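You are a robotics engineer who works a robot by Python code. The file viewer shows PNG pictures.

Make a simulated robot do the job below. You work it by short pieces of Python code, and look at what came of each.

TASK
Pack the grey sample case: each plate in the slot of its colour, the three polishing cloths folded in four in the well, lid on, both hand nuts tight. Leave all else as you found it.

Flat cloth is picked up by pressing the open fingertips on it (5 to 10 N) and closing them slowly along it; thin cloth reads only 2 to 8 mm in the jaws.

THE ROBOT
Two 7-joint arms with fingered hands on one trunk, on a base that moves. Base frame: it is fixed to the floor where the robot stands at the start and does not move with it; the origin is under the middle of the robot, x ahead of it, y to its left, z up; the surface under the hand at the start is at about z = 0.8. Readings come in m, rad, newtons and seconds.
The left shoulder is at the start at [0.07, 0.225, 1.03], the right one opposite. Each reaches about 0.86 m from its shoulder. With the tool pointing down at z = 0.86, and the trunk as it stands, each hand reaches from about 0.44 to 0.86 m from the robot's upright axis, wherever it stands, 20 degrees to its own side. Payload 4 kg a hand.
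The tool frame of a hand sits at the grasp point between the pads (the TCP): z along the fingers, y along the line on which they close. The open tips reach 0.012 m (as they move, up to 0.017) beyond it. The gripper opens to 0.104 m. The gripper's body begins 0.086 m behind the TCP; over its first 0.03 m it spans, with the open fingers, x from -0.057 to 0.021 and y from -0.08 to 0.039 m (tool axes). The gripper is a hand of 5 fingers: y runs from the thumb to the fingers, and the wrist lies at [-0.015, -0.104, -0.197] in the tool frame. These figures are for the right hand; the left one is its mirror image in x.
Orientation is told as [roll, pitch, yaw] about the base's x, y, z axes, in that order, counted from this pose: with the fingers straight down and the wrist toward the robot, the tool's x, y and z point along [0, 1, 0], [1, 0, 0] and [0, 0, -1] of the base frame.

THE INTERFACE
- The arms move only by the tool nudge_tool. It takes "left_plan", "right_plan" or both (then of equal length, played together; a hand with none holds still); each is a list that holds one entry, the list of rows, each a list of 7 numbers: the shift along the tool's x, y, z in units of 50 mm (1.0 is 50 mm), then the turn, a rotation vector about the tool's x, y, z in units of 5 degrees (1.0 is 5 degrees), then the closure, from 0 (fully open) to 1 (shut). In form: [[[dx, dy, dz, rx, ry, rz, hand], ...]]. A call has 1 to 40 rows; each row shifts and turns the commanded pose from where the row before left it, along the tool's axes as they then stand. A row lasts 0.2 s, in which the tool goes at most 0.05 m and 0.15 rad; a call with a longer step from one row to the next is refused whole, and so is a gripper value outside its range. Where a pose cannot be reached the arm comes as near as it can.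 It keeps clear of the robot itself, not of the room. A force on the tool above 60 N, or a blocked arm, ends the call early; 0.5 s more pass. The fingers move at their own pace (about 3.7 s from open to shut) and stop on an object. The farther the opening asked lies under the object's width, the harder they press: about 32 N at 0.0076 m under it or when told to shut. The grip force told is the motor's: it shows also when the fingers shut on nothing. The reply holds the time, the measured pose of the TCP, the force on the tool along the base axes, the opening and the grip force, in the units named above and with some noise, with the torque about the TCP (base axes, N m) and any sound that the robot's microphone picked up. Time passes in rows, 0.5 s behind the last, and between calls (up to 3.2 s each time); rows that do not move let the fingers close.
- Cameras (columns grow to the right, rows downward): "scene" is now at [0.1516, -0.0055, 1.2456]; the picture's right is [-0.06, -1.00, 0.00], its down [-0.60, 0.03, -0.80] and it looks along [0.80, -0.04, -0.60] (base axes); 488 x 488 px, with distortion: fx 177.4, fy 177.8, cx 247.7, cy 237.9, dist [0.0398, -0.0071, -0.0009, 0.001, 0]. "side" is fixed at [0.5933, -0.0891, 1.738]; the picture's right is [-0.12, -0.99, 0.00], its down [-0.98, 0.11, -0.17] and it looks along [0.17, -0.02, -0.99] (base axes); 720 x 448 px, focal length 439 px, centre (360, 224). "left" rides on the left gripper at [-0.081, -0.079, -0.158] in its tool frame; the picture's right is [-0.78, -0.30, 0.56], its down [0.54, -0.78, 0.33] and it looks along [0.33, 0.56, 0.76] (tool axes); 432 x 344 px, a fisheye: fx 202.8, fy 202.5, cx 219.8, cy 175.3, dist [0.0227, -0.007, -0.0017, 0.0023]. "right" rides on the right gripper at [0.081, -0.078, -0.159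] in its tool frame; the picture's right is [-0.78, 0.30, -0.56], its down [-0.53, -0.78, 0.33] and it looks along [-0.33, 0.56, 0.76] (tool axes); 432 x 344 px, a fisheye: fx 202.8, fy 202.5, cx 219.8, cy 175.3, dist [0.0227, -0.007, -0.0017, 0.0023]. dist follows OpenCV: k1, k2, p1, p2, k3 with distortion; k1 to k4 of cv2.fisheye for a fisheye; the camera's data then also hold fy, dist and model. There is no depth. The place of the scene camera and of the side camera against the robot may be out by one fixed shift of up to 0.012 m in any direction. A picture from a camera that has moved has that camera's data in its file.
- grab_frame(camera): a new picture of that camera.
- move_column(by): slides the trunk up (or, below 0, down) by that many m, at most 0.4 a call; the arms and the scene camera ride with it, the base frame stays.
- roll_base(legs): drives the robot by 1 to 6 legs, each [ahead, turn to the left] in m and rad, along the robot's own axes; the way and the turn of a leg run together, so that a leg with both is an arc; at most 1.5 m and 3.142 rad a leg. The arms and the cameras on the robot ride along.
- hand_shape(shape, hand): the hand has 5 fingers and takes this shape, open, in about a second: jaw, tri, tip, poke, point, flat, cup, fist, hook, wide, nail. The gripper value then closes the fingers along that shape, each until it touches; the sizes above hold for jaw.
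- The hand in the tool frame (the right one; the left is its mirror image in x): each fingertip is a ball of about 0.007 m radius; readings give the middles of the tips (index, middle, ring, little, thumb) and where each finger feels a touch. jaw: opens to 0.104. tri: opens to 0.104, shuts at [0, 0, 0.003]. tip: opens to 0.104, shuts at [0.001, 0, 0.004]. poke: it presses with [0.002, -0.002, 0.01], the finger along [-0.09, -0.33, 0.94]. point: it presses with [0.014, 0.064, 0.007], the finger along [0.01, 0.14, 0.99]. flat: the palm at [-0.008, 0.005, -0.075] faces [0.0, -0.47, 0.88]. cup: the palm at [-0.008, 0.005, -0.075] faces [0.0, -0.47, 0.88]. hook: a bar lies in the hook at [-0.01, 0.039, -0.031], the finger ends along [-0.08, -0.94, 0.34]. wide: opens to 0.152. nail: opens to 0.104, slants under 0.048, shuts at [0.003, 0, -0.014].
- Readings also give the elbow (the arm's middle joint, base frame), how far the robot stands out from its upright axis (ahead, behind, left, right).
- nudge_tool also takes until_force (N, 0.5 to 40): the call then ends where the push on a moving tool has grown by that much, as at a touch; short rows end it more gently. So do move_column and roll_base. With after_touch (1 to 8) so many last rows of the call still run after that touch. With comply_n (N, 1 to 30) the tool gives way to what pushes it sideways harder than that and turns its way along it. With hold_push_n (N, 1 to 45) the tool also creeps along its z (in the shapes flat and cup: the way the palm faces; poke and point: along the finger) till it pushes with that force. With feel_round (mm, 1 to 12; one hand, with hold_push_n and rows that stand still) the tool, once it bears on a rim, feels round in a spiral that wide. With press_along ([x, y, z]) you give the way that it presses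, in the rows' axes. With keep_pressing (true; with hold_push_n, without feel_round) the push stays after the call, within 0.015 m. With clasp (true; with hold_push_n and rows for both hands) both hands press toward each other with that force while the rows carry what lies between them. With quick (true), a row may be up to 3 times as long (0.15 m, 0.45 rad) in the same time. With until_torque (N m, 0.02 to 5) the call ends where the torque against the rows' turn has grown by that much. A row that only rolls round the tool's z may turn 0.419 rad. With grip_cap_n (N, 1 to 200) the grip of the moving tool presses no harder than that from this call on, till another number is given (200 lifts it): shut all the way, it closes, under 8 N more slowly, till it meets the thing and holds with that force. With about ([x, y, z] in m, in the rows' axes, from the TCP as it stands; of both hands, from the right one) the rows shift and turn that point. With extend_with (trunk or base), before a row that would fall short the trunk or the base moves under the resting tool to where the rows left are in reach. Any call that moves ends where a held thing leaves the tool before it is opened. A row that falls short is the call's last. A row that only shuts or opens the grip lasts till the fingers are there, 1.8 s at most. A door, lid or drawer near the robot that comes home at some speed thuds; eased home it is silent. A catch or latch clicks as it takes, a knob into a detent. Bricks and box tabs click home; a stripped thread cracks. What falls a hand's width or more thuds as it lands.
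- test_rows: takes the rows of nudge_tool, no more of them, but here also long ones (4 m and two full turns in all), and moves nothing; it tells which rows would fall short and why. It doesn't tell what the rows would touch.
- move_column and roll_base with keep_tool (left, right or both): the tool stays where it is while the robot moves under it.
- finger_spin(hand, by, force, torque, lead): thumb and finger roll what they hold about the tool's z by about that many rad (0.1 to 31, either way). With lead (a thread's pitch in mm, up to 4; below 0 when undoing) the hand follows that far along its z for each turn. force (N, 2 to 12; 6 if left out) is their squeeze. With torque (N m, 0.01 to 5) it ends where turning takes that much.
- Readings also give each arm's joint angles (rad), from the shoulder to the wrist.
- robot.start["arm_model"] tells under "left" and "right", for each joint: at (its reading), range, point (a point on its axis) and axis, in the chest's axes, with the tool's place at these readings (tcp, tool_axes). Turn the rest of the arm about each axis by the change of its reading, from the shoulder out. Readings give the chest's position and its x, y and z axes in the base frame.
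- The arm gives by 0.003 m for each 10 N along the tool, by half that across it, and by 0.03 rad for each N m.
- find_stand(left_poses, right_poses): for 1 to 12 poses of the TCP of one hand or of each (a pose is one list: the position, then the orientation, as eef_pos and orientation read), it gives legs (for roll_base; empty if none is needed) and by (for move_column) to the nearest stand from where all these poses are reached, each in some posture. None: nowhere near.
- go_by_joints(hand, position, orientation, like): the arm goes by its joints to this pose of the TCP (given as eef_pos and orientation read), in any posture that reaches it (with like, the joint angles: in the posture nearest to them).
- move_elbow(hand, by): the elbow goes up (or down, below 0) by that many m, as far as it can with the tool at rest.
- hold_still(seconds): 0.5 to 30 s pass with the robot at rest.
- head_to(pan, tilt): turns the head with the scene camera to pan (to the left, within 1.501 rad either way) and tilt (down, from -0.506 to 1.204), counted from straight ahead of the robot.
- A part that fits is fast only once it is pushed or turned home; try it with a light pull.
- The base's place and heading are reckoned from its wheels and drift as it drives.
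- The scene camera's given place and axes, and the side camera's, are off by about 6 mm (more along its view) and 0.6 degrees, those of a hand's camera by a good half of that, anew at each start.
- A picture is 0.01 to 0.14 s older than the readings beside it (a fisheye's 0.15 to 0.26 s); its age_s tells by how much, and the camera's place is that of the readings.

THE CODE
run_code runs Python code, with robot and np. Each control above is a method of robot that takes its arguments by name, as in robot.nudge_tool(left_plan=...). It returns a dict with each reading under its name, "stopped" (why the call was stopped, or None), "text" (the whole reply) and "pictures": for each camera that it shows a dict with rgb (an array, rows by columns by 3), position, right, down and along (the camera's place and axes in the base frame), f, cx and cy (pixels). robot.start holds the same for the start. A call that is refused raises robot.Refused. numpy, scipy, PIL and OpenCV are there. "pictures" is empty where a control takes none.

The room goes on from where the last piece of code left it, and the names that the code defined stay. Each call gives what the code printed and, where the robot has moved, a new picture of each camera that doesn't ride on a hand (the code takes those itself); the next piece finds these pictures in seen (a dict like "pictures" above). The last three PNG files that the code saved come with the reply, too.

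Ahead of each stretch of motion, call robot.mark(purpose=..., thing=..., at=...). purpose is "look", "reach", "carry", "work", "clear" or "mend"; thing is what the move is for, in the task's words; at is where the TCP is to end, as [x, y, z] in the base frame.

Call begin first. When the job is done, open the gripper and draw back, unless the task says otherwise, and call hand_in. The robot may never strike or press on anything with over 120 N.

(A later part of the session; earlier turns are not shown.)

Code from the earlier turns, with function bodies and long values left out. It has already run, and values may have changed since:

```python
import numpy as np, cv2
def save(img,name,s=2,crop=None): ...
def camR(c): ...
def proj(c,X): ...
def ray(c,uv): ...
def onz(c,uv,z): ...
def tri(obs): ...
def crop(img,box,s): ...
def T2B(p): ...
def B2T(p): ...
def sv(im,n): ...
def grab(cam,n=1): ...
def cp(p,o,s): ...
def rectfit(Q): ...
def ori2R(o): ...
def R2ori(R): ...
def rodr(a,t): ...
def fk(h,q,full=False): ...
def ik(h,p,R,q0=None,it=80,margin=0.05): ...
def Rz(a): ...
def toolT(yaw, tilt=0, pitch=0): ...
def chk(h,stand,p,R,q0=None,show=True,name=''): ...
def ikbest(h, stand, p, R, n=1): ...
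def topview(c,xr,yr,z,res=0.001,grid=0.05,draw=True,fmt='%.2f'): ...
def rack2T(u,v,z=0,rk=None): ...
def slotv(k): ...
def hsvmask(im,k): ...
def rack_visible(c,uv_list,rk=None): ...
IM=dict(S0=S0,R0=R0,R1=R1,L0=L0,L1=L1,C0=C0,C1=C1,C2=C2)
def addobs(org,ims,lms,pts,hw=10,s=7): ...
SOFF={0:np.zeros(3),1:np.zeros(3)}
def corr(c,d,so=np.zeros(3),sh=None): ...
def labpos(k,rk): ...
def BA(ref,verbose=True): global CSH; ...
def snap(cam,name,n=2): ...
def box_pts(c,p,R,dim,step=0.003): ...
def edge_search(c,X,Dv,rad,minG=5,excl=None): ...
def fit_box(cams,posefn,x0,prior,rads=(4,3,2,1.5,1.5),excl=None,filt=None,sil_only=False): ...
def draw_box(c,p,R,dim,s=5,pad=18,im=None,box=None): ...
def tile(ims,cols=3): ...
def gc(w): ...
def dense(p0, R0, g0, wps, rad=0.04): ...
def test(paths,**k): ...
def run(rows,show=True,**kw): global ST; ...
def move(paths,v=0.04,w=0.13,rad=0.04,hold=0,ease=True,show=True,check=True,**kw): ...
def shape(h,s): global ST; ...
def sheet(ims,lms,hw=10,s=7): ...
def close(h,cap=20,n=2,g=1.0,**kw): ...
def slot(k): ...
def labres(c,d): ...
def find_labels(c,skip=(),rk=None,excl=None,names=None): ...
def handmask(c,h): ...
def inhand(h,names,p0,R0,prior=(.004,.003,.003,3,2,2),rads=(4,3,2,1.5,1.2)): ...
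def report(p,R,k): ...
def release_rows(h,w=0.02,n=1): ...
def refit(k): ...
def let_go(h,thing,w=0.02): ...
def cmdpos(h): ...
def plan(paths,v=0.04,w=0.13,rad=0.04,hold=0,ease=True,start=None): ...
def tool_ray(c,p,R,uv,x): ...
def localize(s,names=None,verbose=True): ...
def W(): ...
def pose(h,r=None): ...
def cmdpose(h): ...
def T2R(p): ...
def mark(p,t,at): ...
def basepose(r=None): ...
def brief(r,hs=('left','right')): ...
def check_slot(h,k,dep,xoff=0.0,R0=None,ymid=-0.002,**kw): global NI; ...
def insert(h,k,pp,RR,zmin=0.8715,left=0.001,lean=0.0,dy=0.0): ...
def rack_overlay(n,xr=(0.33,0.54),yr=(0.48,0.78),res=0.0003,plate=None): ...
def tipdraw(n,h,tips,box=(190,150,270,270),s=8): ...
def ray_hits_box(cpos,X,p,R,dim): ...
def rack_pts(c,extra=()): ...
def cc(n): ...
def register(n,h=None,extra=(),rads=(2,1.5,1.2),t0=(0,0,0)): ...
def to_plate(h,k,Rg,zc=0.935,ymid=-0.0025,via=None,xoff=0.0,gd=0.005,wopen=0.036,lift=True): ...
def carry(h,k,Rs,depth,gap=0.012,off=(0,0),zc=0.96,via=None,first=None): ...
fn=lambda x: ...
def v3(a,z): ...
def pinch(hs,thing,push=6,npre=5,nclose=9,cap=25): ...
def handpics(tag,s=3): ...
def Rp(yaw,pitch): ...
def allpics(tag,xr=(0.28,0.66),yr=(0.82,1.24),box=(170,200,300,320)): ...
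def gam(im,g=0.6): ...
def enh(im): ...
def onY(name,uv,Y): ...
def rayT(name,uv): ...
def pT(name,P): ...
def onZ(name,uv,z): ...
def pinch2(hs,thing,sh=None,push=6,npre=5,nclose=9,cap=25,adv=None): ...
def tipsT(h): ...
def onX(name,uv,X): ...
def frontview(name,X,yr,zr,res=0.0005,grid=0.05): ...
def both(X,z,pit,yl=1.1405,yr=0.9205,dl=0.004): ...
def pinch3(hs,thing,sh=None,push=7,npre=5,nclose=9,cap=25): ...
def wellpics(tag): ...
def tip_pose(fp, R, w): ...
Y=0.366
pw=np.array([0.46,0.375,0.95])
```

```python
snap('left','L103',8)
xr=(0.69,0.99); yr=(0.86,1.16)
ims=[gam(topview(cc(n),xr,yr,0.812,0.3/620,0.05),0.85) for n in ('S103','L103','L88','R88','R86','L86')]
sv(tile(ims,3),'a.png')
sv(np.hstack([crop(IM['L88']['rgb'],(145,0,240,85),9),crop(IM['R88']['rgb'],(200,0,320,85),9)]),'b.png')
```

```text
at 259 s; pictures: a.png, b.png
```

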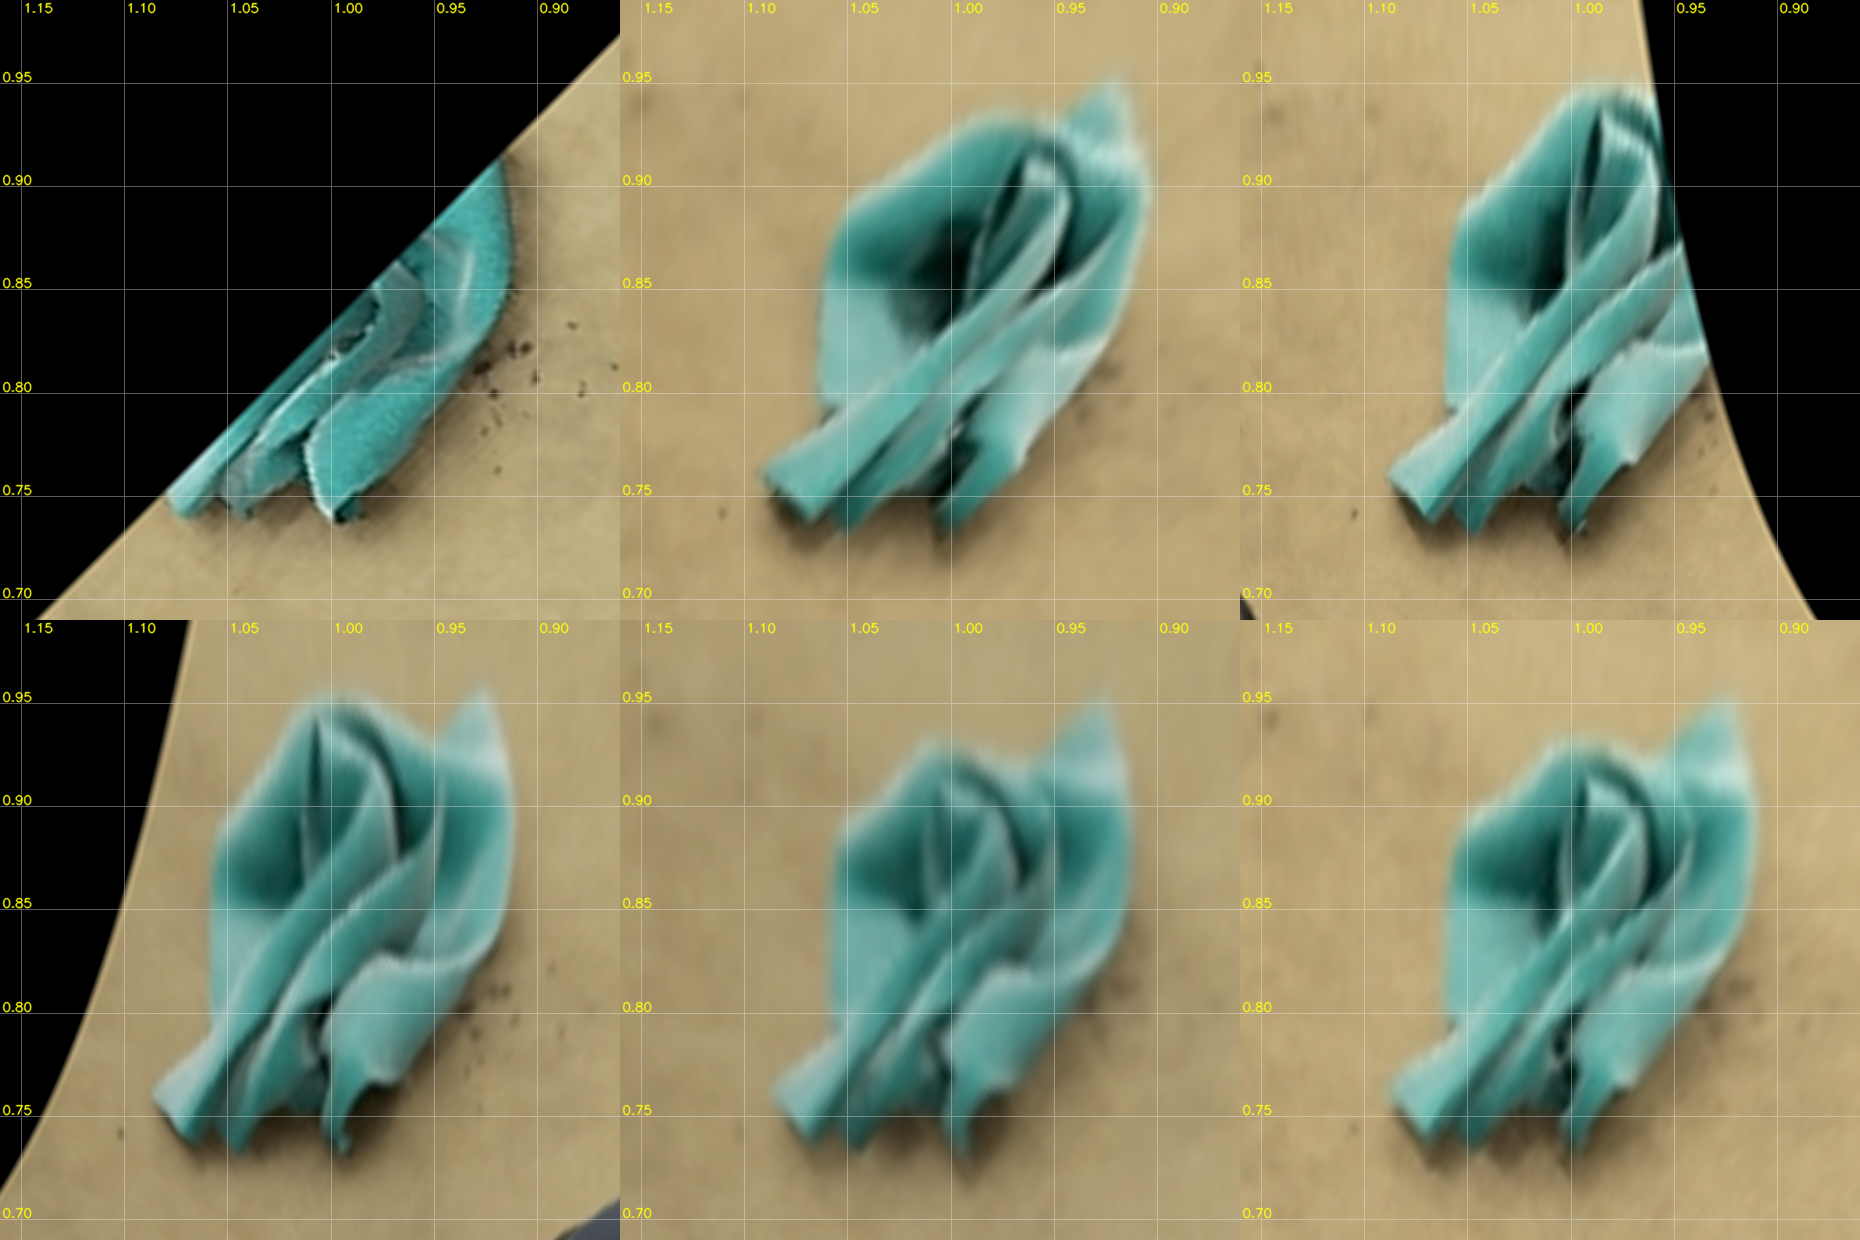

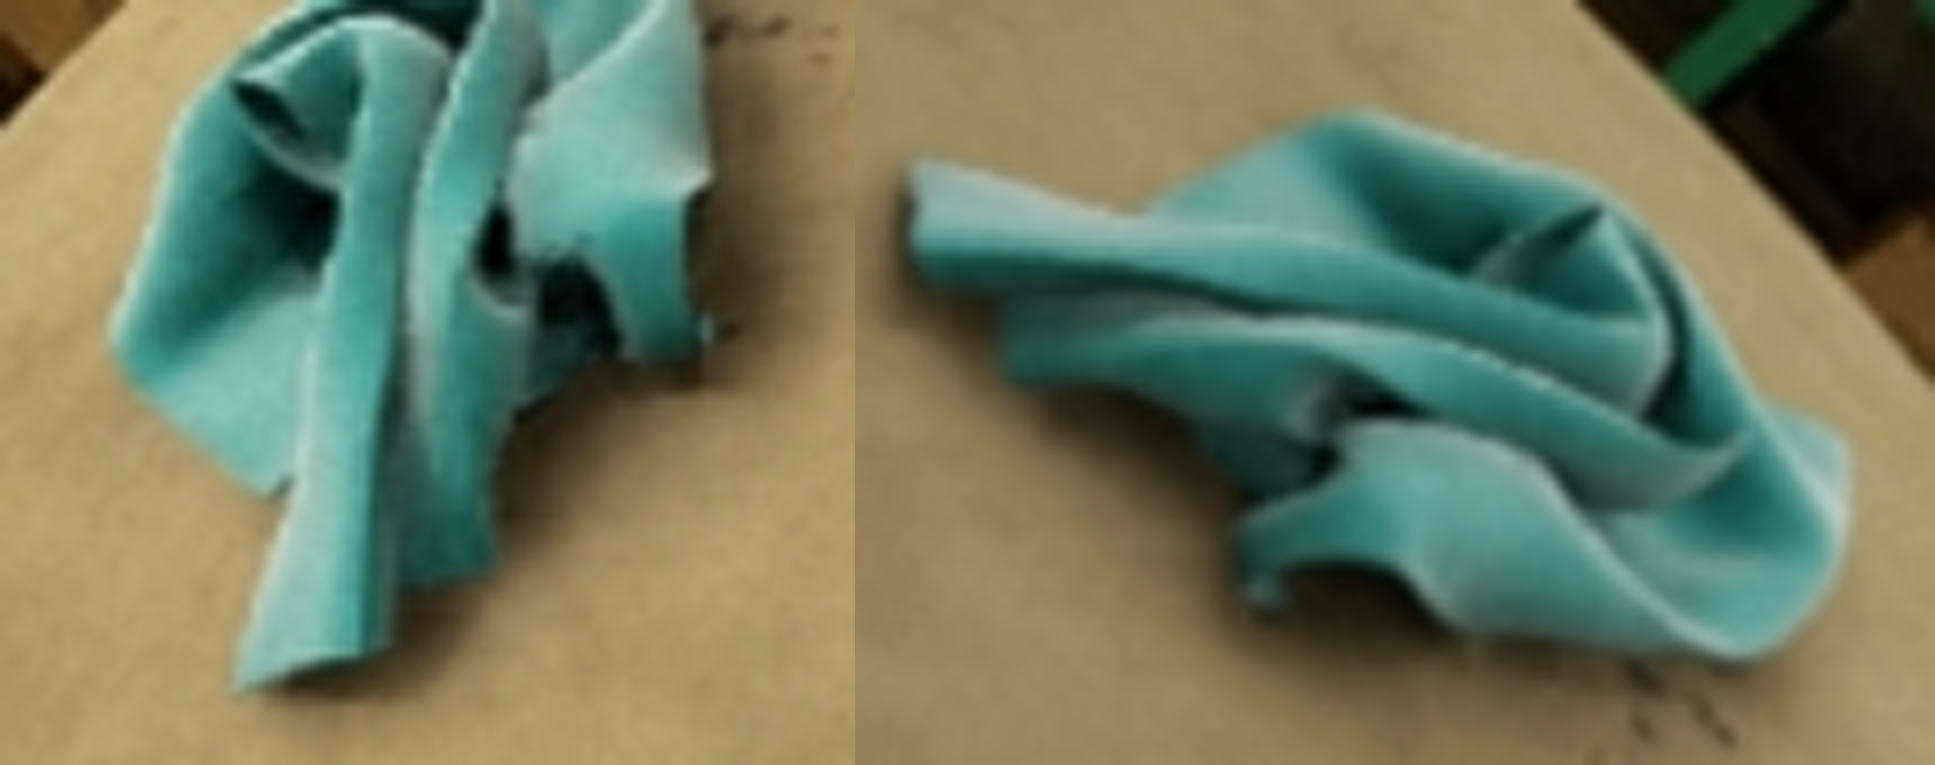

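```python
pR=np.array([0.535,0.93,0.94]); pL=np.array([0.54,1.20,0.93])
mark('reach','teal polishing cloth',pR+[0.15,0,0])
move({'right':[((0.47,0.50,0.98),toolT(0),gc(0.035)),((0.50,0.82,0.975),toolT(10),gc(0.035)),(pR,toolT(15),gc(0.035))],
      'left':[((0.515,1.265,0.93),toolT(-17),gc(0.035)),((0.53,1.22,0.93),toolT(-25),gc(0.035)),(pL,toolT(-30),gc(0.035))]},v=0.045,rad=0.05)
ST=robot.roll_base(legs=[[0.15,0.0]]); CUR=5; SOFF[5]=SOFF[4].copy(); brief(ST)
allpics('104',(0.62,1.0),(0.82,1.20))
```

```text
t 262.8 stopped: None base [-0.1441  0.9784  1.1449] chest z 1.1041
right T [0.5355 0.9301 0.9396] oriT [ 0.1  0.  15.2] F_T [ 1.2 -0.9  1.3] M [ 0.18  0.08 -0.07] open 0.0343 grip 0.1 q [ 1.39  0.36 -1.16  1.33  0.93 -1.33  0.64] elb [0.23 0.65 1.06]
left T [0.5404 1.1998 0.9299] oriT [ -0.1   0.  -30. ] F_T [-0.2  0.9  1.2] M [-0.13  0.03  0.02] open 0.0362 grip 0.1 q [ 1.3   0.62 -1.    1.24  1.24 -1.23 -0.04] elb [0.18 1.38 1.04]
t 264.6 stopped: None base [-0.0062  0.9856  0.973 ] chest z 1.104
left T [0.6887 1.2024 0.9287] oriT [ -0.1   0.  -30.1] F_T [ 1.1  0.7 -0.9] M [-0.17 -0.01  0.13] open 0.0362 grip 0.1 q [ 1.3   0.62 -1.    1.24  1.24 -1.23 -0.04] elb [0.33 1.38 1.04]
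right T [0.6829 0.9328 0.9387] oriT [ 0.1  0.  15. ] F_T [1.1 1.4 2.7] M [-0.23  0.33 -0.13] open 0.0343 grip 0.0 q [ 1.39  0.36 -1.16  1.33  0.93 -1.33  0.64] elb [0.38 0.65 1.06]
at 265 s; pictures: scene, side, a.png, b.png
```

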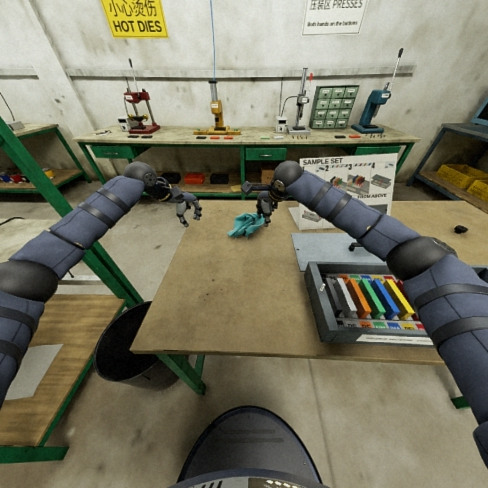

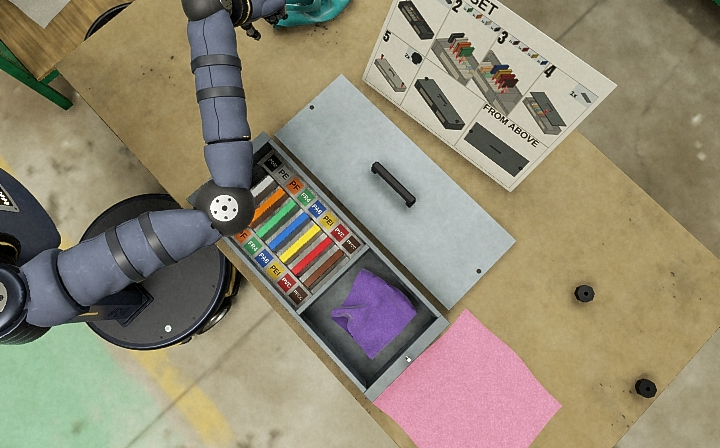

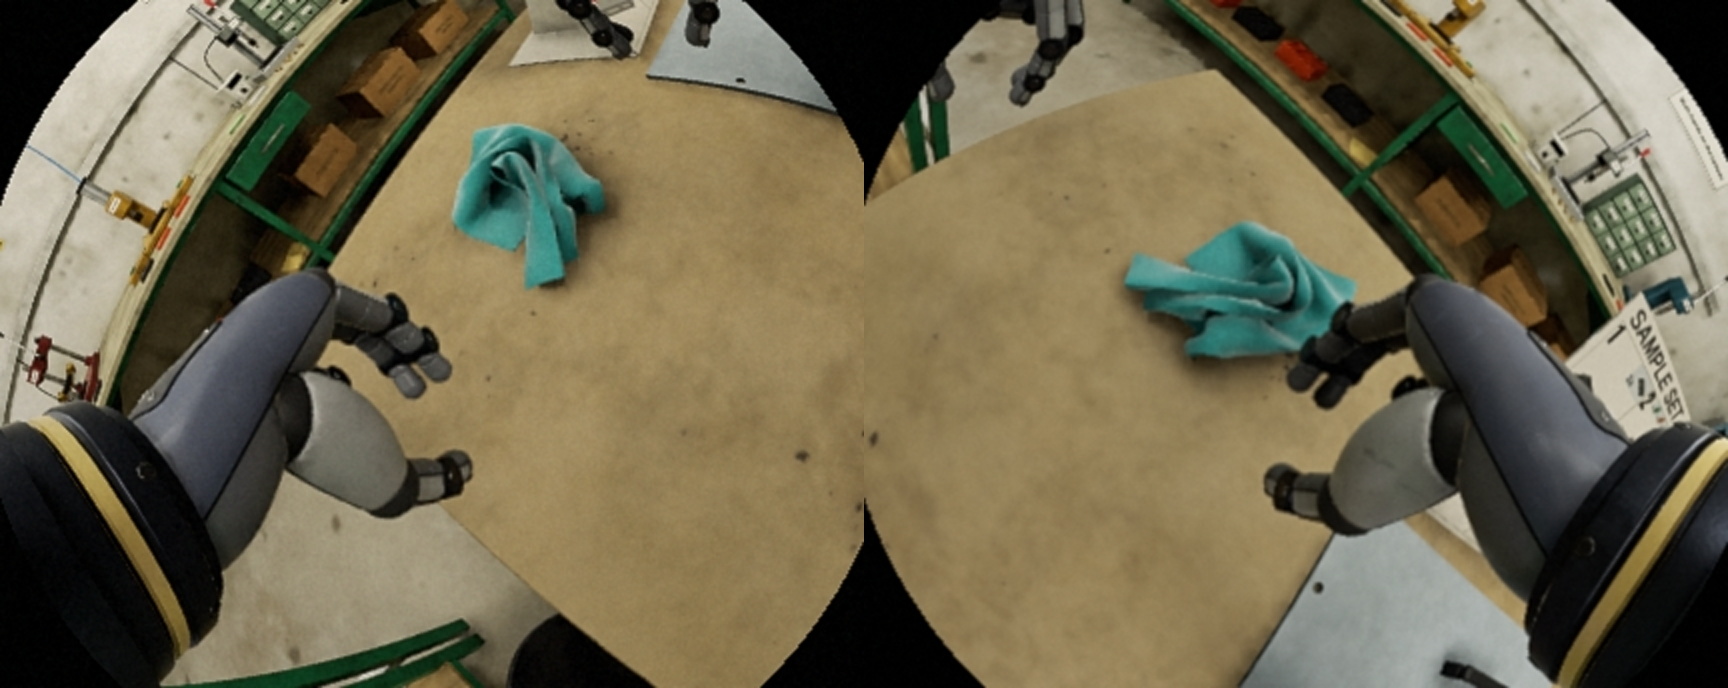

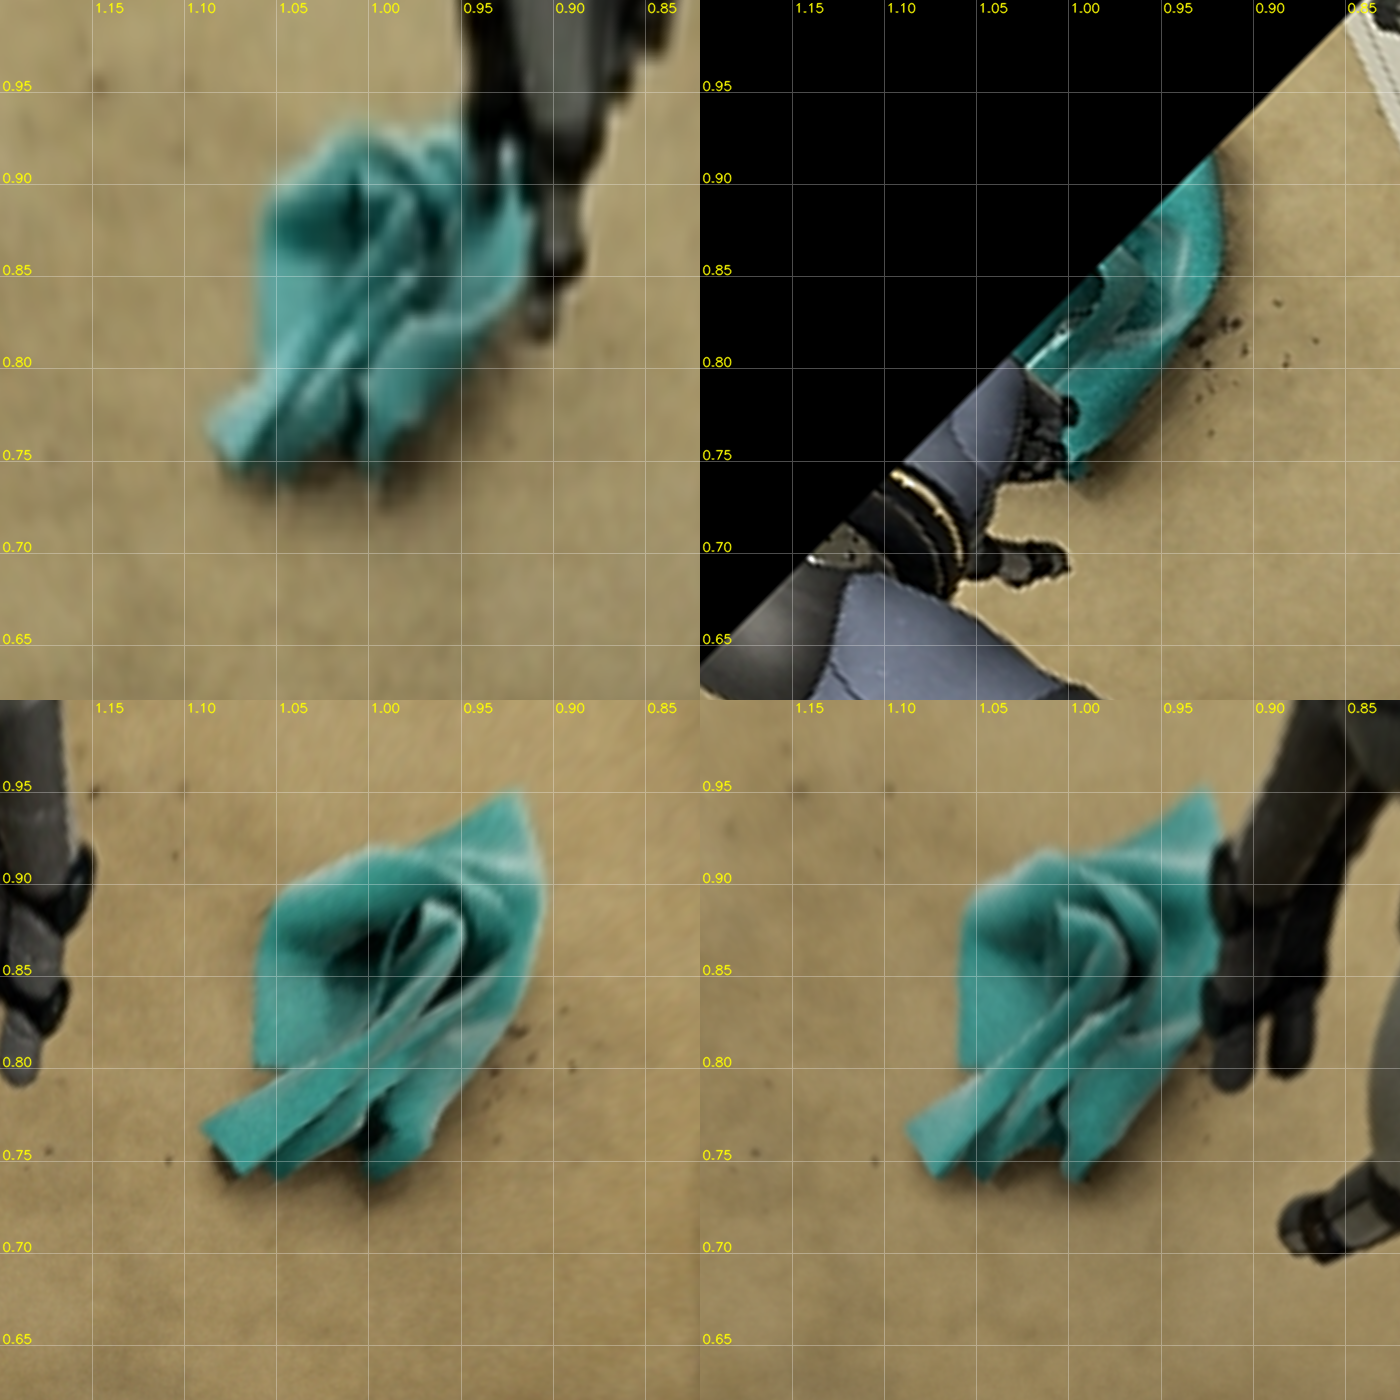

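```python
snap('left','L104',8); snap('right','R104',8); snap('scene','C104',8)
lms=['holeL','lidBL','studL','cFL','cBL','nut1']; ims=['L104','R104','C104']
sh,org=sheet(ims,lms,10,9); sv(sh,'a.png')
sv(np.hstack([gam(crop(IM['L104']['rgb'],(218,52,312,152),9),0.85),gam(crop(IM['R104']['rgb'],(122,98,240,198),9),0.85)]),'b.png')
```

```text
at 265 s; pictures: a.png, b.png
```

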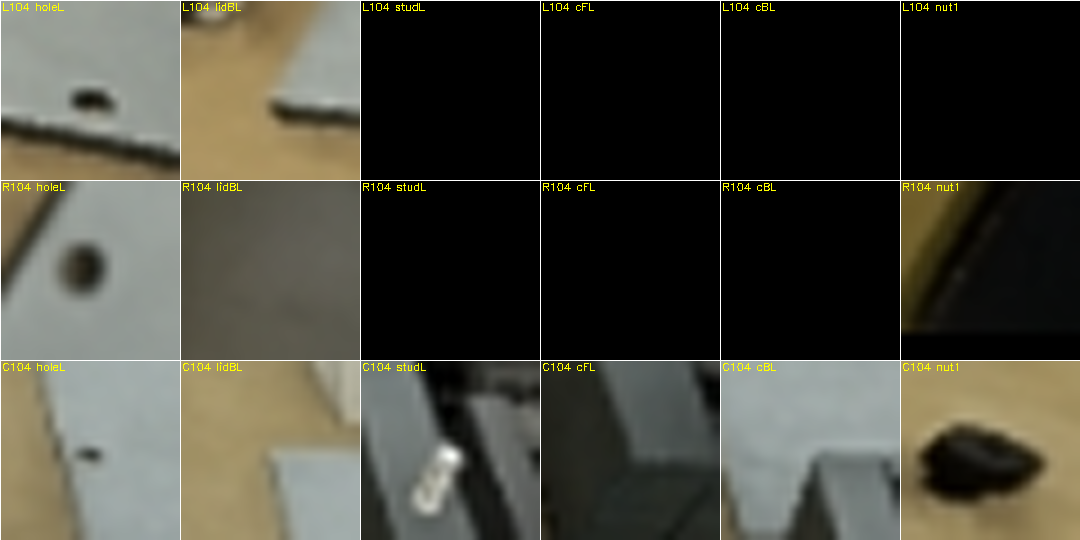

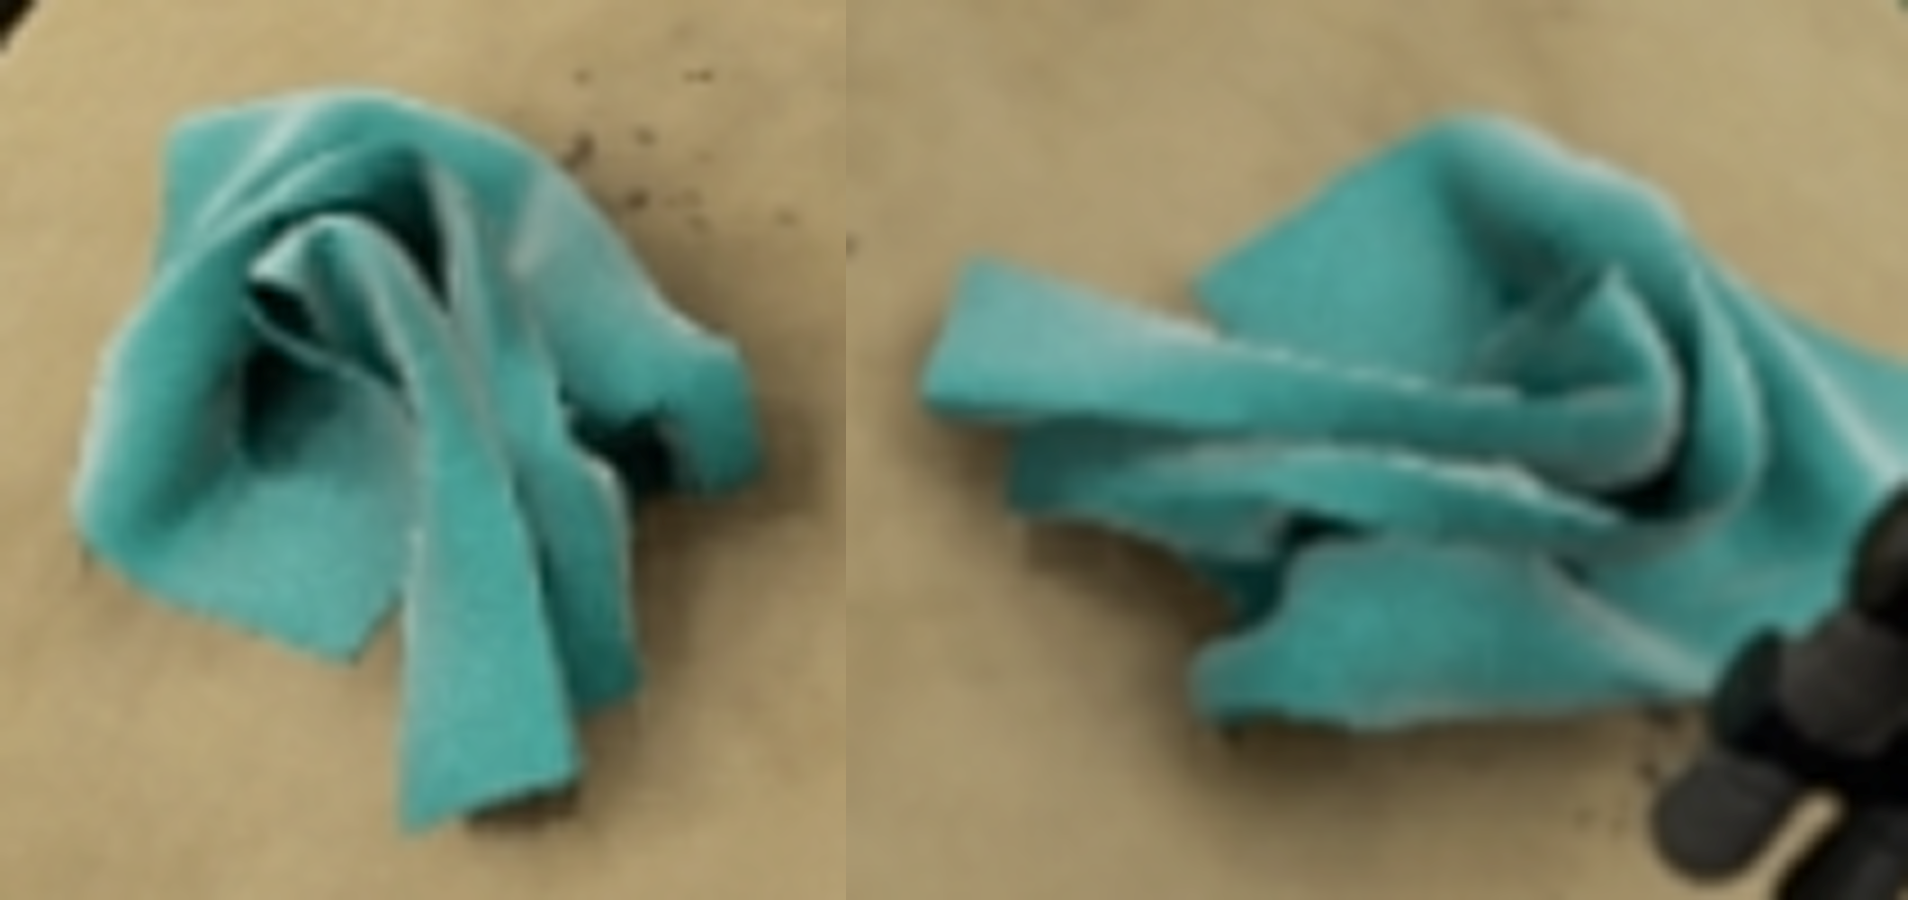

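```python
addobs(org,ims,lms,[(92,103),(270,101),(82,270),(89,454),(269,451),(449,456),(632,460),(815,455)],10,9)
localize(5)
def triT(obs):
    A=np.zeros((3,3));b=np.zeros(3);rs=[]
    for n,uv in obs:
        o,d=rayT(n,uv); d=d/np.linalg.norm(d); M=np.eye(3)-np.outer(d,d); A+=M; b+=M@o; rs.append((o,M))
    X=np.linalg.solve(A,b); return X.round(4),[round(float(np.linalg.norm(M@(X-o))),4) for o,M in rs]
def Lc(x,y): return ('L104',(218+x/9,52+y/9))
def Rc(x,y): return ('R104',(122+(x-846)/9,98+y/9))
for k,a_,b_ in [('C',(408,832),(975,258)),('Cfold',(580,772),(925,398)),('D',(355,662),(1195,288)),('valley',(635,690),(1010,500)),('Bt',(745,485),(1215,722)),('Bl',(700,492),(1192,680)),('Br',(735,345),(1375,725)),('P',(250,272),(1615,262)),('hoodL',(660,395),(1285,590))]:
    print(k,triT([Lc(*a_),Rc(*b_)]))
```

```text
soff [ 0.0154 -0.001  -0.0006] rms px 0.46 8
C (array([0.7751, 1.087 , 0.8014]), [0.0002, 0.0002])
Cfold (array([0.7419, 1.0675, 0.8117]), [0.0, 0.0])
D (array([0.8084, 1.0563, 0.8001]), [0.0002, 0.0002])
valley (array([0.7446, 1.0452, 0.8036]), [0.0001, 0.0001])
Bt (array([0.7479, 0.9911, 0.7962]), [0.0009, 0.0009])
Bl (array([0.7498, 0.9996, 0.8027]), [0.0032, 0.0032])
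Br (array([0.7568, 0.9705, 0.8155]), [0.002, 0.002])
P (array([0.841 , 1.0007, 0.855 ]), [0.0012, 0.0012])
hoodL (array([0.754 , 0.9981, 0.8325]), [0.0009, 0.0009])
at 265 s; pictures: none, as the robot has not moved
```

```python
print(basepose(), ST['chest position'])
def standnow():
    Q,t=W(); cp=np.array(ST['chest position']); c=B2T(Q@cp+t); return (c[0],c[1],basepose()[2],cp[2])
B5=standnow(); print(B5)
for yaw in (-56,-45,-30,-15,0,20,34):
    out=[]
    for tilt in (0,8,-8):
      for pit in (0,-6):
        q,m=ikbest('left',B5,np.array([0.771,1.063,0.813]),toolT(yaw,tilt,pit)); out.append((tilt,pit,m))
    print(yaw,out)
for yaw in (-20,0,20,45,60):
    q,m=ikbest('right',B5,np.array([0.748,0.993,0.813]),toolT(yaw)); print('R',yaw,m)
print(toolT(-56,8,0)[:,2], ST['stands out'])
```

```text
[-0.003   0.988   0.5697] [0.7634, 0.6058, 1.104]
(np.float64(0.003537155319195109), np.float64(0.986039461072187), np.float64(0.5696904372172948), np.float64(1.104))
-56 [(0, 0, 0), (0, -6, 0), (8, 0, 0.15), (8, -6, 0.35), (-8, 0, 0), (-8, -6, 0)]
-45 [(0, 0, 0), (0, -6, 0.35), (8, 0, 0.45), (8, -6, 0.45), (-8, 0, 0), (-8, -6, 0)]
-30 [(0, 0, 0.45), (0, -6, 0.45), (8, 0, 0.45), (8, -6, 0.45), (-8, 0, 0.15), (-8, -6, 0.45)]
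-15 [(0, 0, 0.45), (0, -6, 0.45), (8, 0, 0.45), (8, -6, 0.45), (-8, 0, 0.45), (-8, -6, 0.45)]
0 [(0, 0, 0.45), (0, -6, 0.45), (8, 0, 0.35), (8, -6, 0.45), (-8, 0, 0.45), (-8, -6, 0.45)]
20 [(0, 0, 0.35), (0, -6, 0.45), (8, 0, 0), (8, -6, 0.25), (-8, 0, 0.45), (-8, -6, 0.45)]
34 [(0, 0, 0.05), (0, -6, 0.25), (8, 0, 0), (8, -6, 0), (-8, 0, 0.35), (-8, -6, 0.35)]
R -20 0.25
R 0 0.35
R 20 0.45
R 45 0.35
R 60 0
[ 0.1154  0.0778 -0.9903] [0.76, 0.27, 0.48, 0.4]
at 265 s; pictures: none, as the robot has not moved
```

```python
RL=toolT(-47,6,-1); pL=np.array([0.773,1.059,0.826])
mark('reach','teal polishing cloth',pL)
move({'left':[(pL+[-0.012,0.018,0.045],RL,gc(0.03)),(pL,RL,gc(0.03))]},v=0.03,rad=0.03,hold=2)
def tipmark(im,name,h,box,s):
    im=im.copy()
    for t in tipsT(h)[[0,1,4]]:
        uv=pT(name,[t[0],t[1],0.804])[0]; cv2.circle(im,(int((uv[0]-box[0])*s),int((uv[1]-box[1])*s)),4,(255,0,0),-1)
    return im
snap('left','L105',4); snap('right','R105',4)
bl=(170,110,330,270); br=(100,90,240,230)
sv(np.hstack([tipmark(gam(crop(IM['L105']['rgb'],bl,5.25),0.85),'L105','left',bl,5.25),tipmark(gam(crop(IM['R105']['rgb'],br,6),0.85),'R105','left',br,6)]),'a.png')
```

```text
t 266.9 stopped: None base [-0.003   0.988   0.5697] chest z 1.104
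left T [0.773  1.0594 0.8252] oriT [  6.1  -1.1 -47. ] F_T [-1.6  0.1  1. ] M [-0.03 -0.36  0.29] open 0.03 grip 0.1 q [ 1.34  0.03 -1.    0.39  1.27 -0.94 -0.66] elb [0.38 1.2  1.04]
  > left_mean force: [-0.72, 0.75, 0.6]
  > right_mean force: [2.74, -0.55, 1.27]
at 267 s; pictures: scene, side, a.png
```

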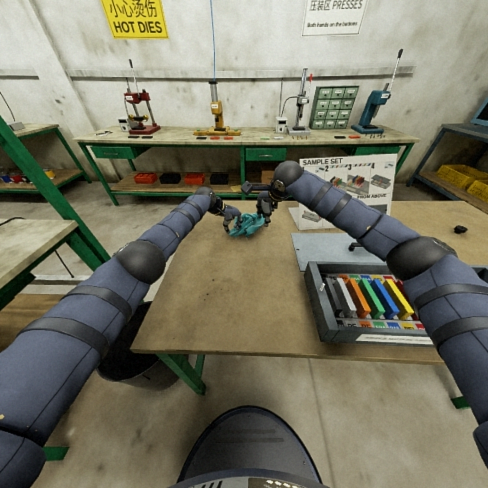

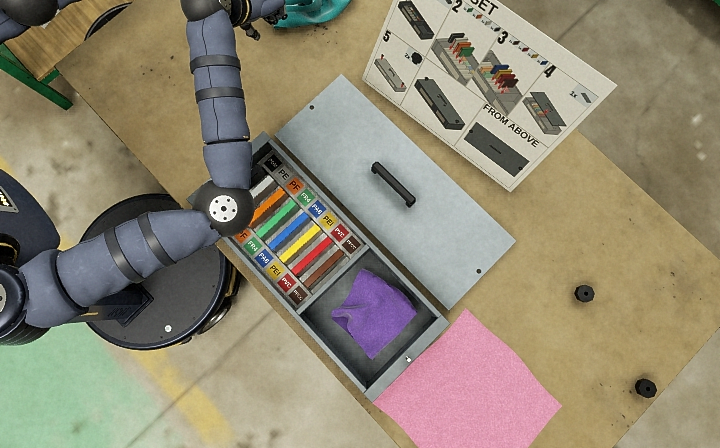

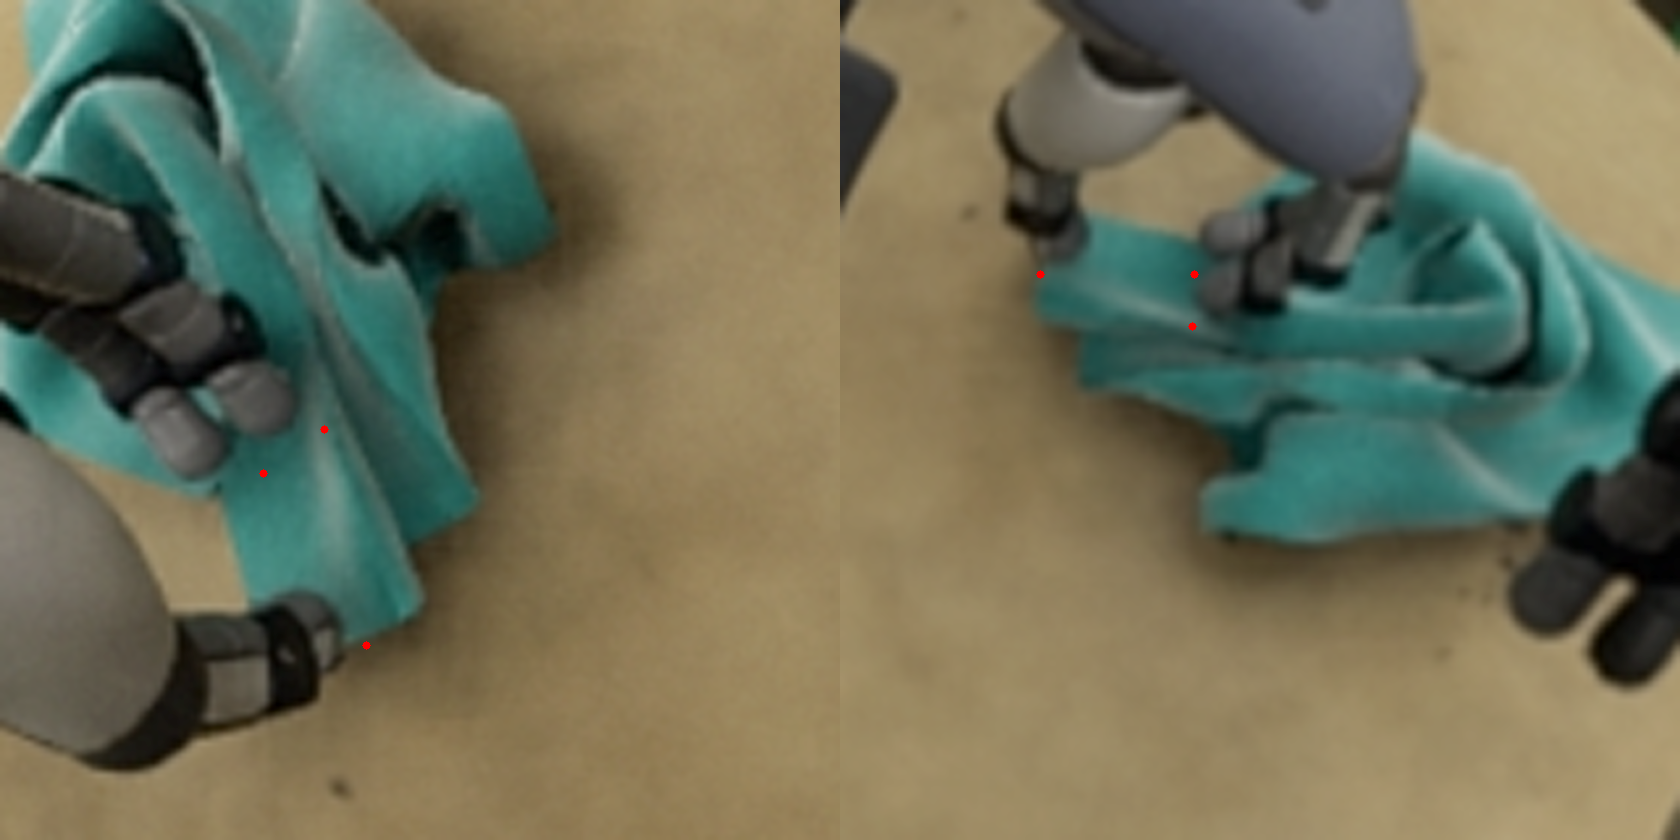

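```python
pinch3(['left'],'teal polishing cloth',sh={'left':(0.0036,-0.0016,-0.006)},push=6,npre=5,nclose=7)
snap('left','L106',4); snap('right','R106',4)
sv(np.hstack([gam(crop(IM['L106']['rgb'],bl,5.25),0.85),gam(crop(IM['R106']['rgb'],br,6),0.85)]),'a.png')
```

```text
t 270.9 stopped: None base [-0.003   0.988   0.5697] chest z 1.1041
left T [0.7769 1.0579 0.8156] oriT [  6.1  -1.2 -46.9] F_T [-0.6  0.4  6.4] M [0.03 0.07 0.14] open 0.0 grip 25.2 q [ 1.38 -0.07 -0.96  0.17  1.31 -0.9  -0.81] elb [0.38 1.17 1.05]
  > left_mean force: [0.03, 0.26, 4.66]
  > right_mean force: [2.45, -0.85, 1.15]
left [[0.7722, 1.0489, 0.8101], [0.7839, 1.063, 0.813], [0.7713, 1.065, 0.8119]]
at 271 s; pictures: scene, side, a.png
```

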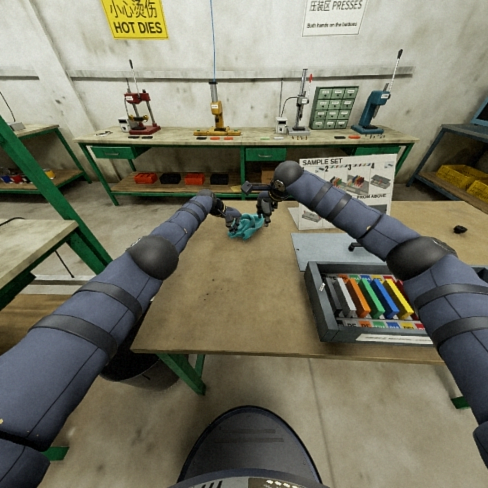

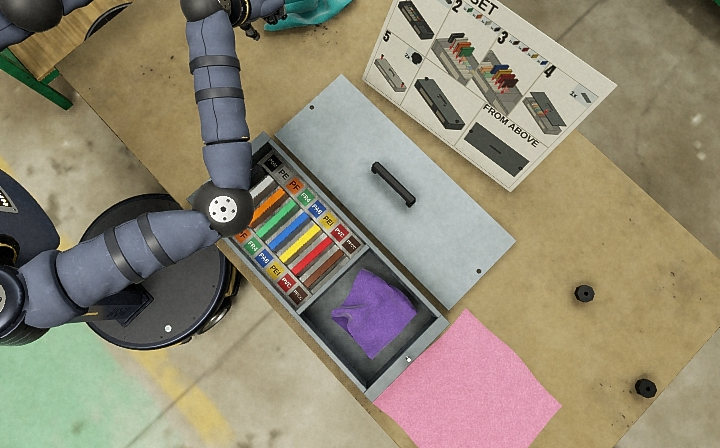

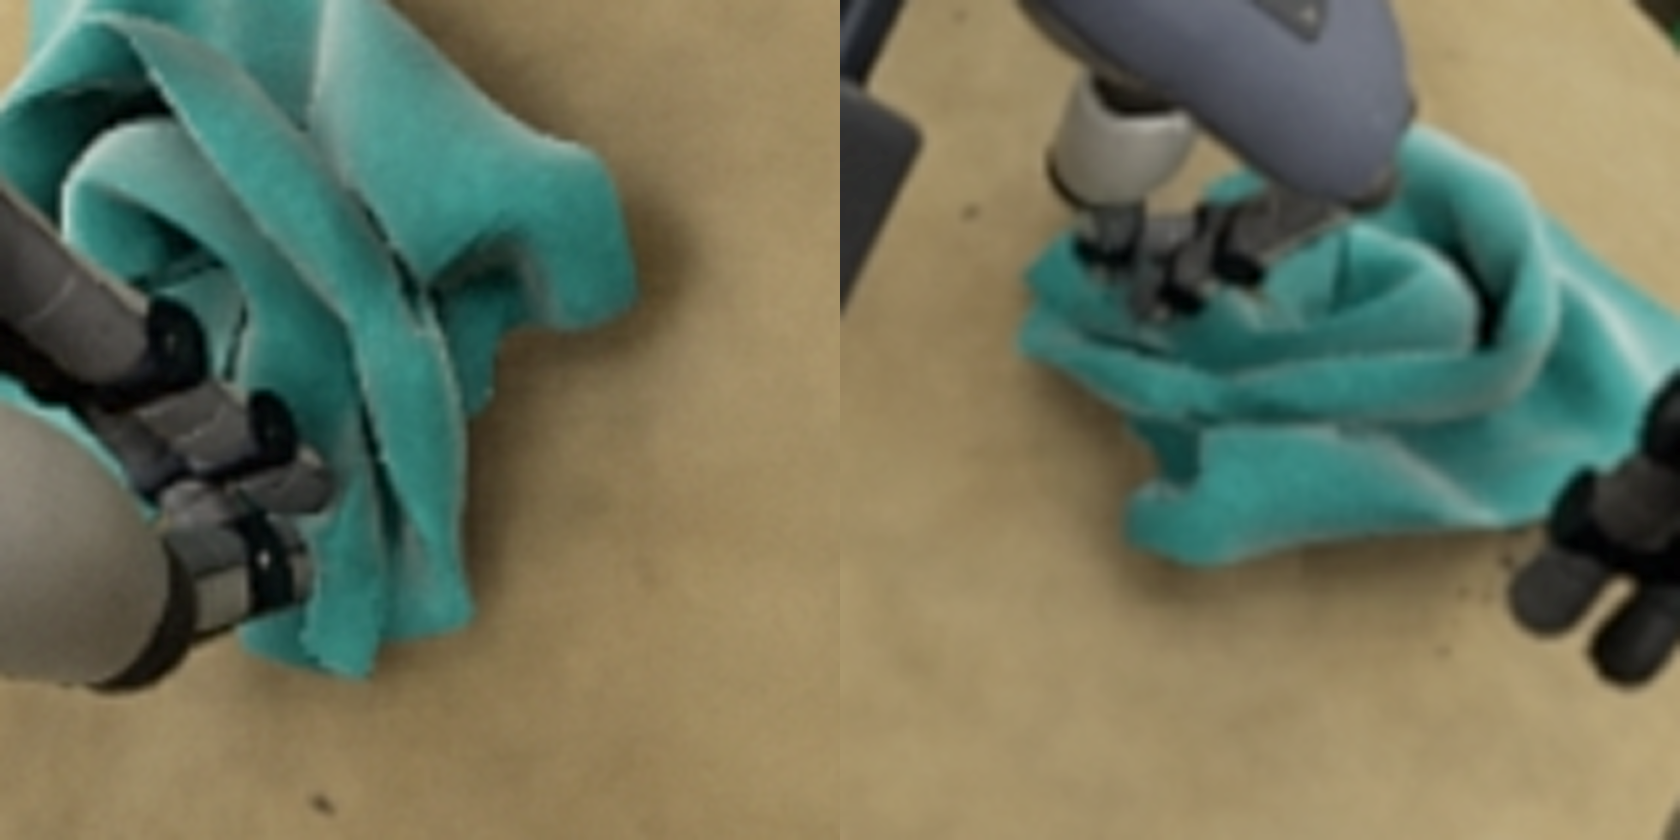

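```python
p1=np.array([0.755,1.075,0.865])
mark('carry','teal polishing cloth',p1)
move({'left':[((0.772,1.061,0.835),toolT(-46,5,-1),None),(p1,toolT(-42,3,-1),None)]},v=0.012,rad=0.01,hold=2)
snap('left','L107',4); snap('right','R107',4)
bl=(170,130,330,290); br=(90,85,230,225)
sv(np.hstack([gam(crop(IM['L107']['rgb'],bl,5.25),0.85),gam(crop(IM['R107']['rgb'],br,6),0.85)]),'a.png')
```

```text
t 272.9 stopped: None base [-0.003   0.988   0.5697] chest z 1.104
left T [0.7544 1.0753 0.8646] oriT [  3.2  -0.8 -42.2] F_T [ 0.1 -0.2  0.6] M [0.09 0.02 0.1 ] open 0.0 grip 24.9 q [ 1.32  0.19 -1.01  0.73  1.19 -1.06 -0.37] elb [0.38 1.25 1.03]
  > left_mean force: [-0.17, -0.22, 0.78]
  > right_mean force: [1.14, 0.3, 0.92]
at 273 s; pictures: scene, side, a.png
```

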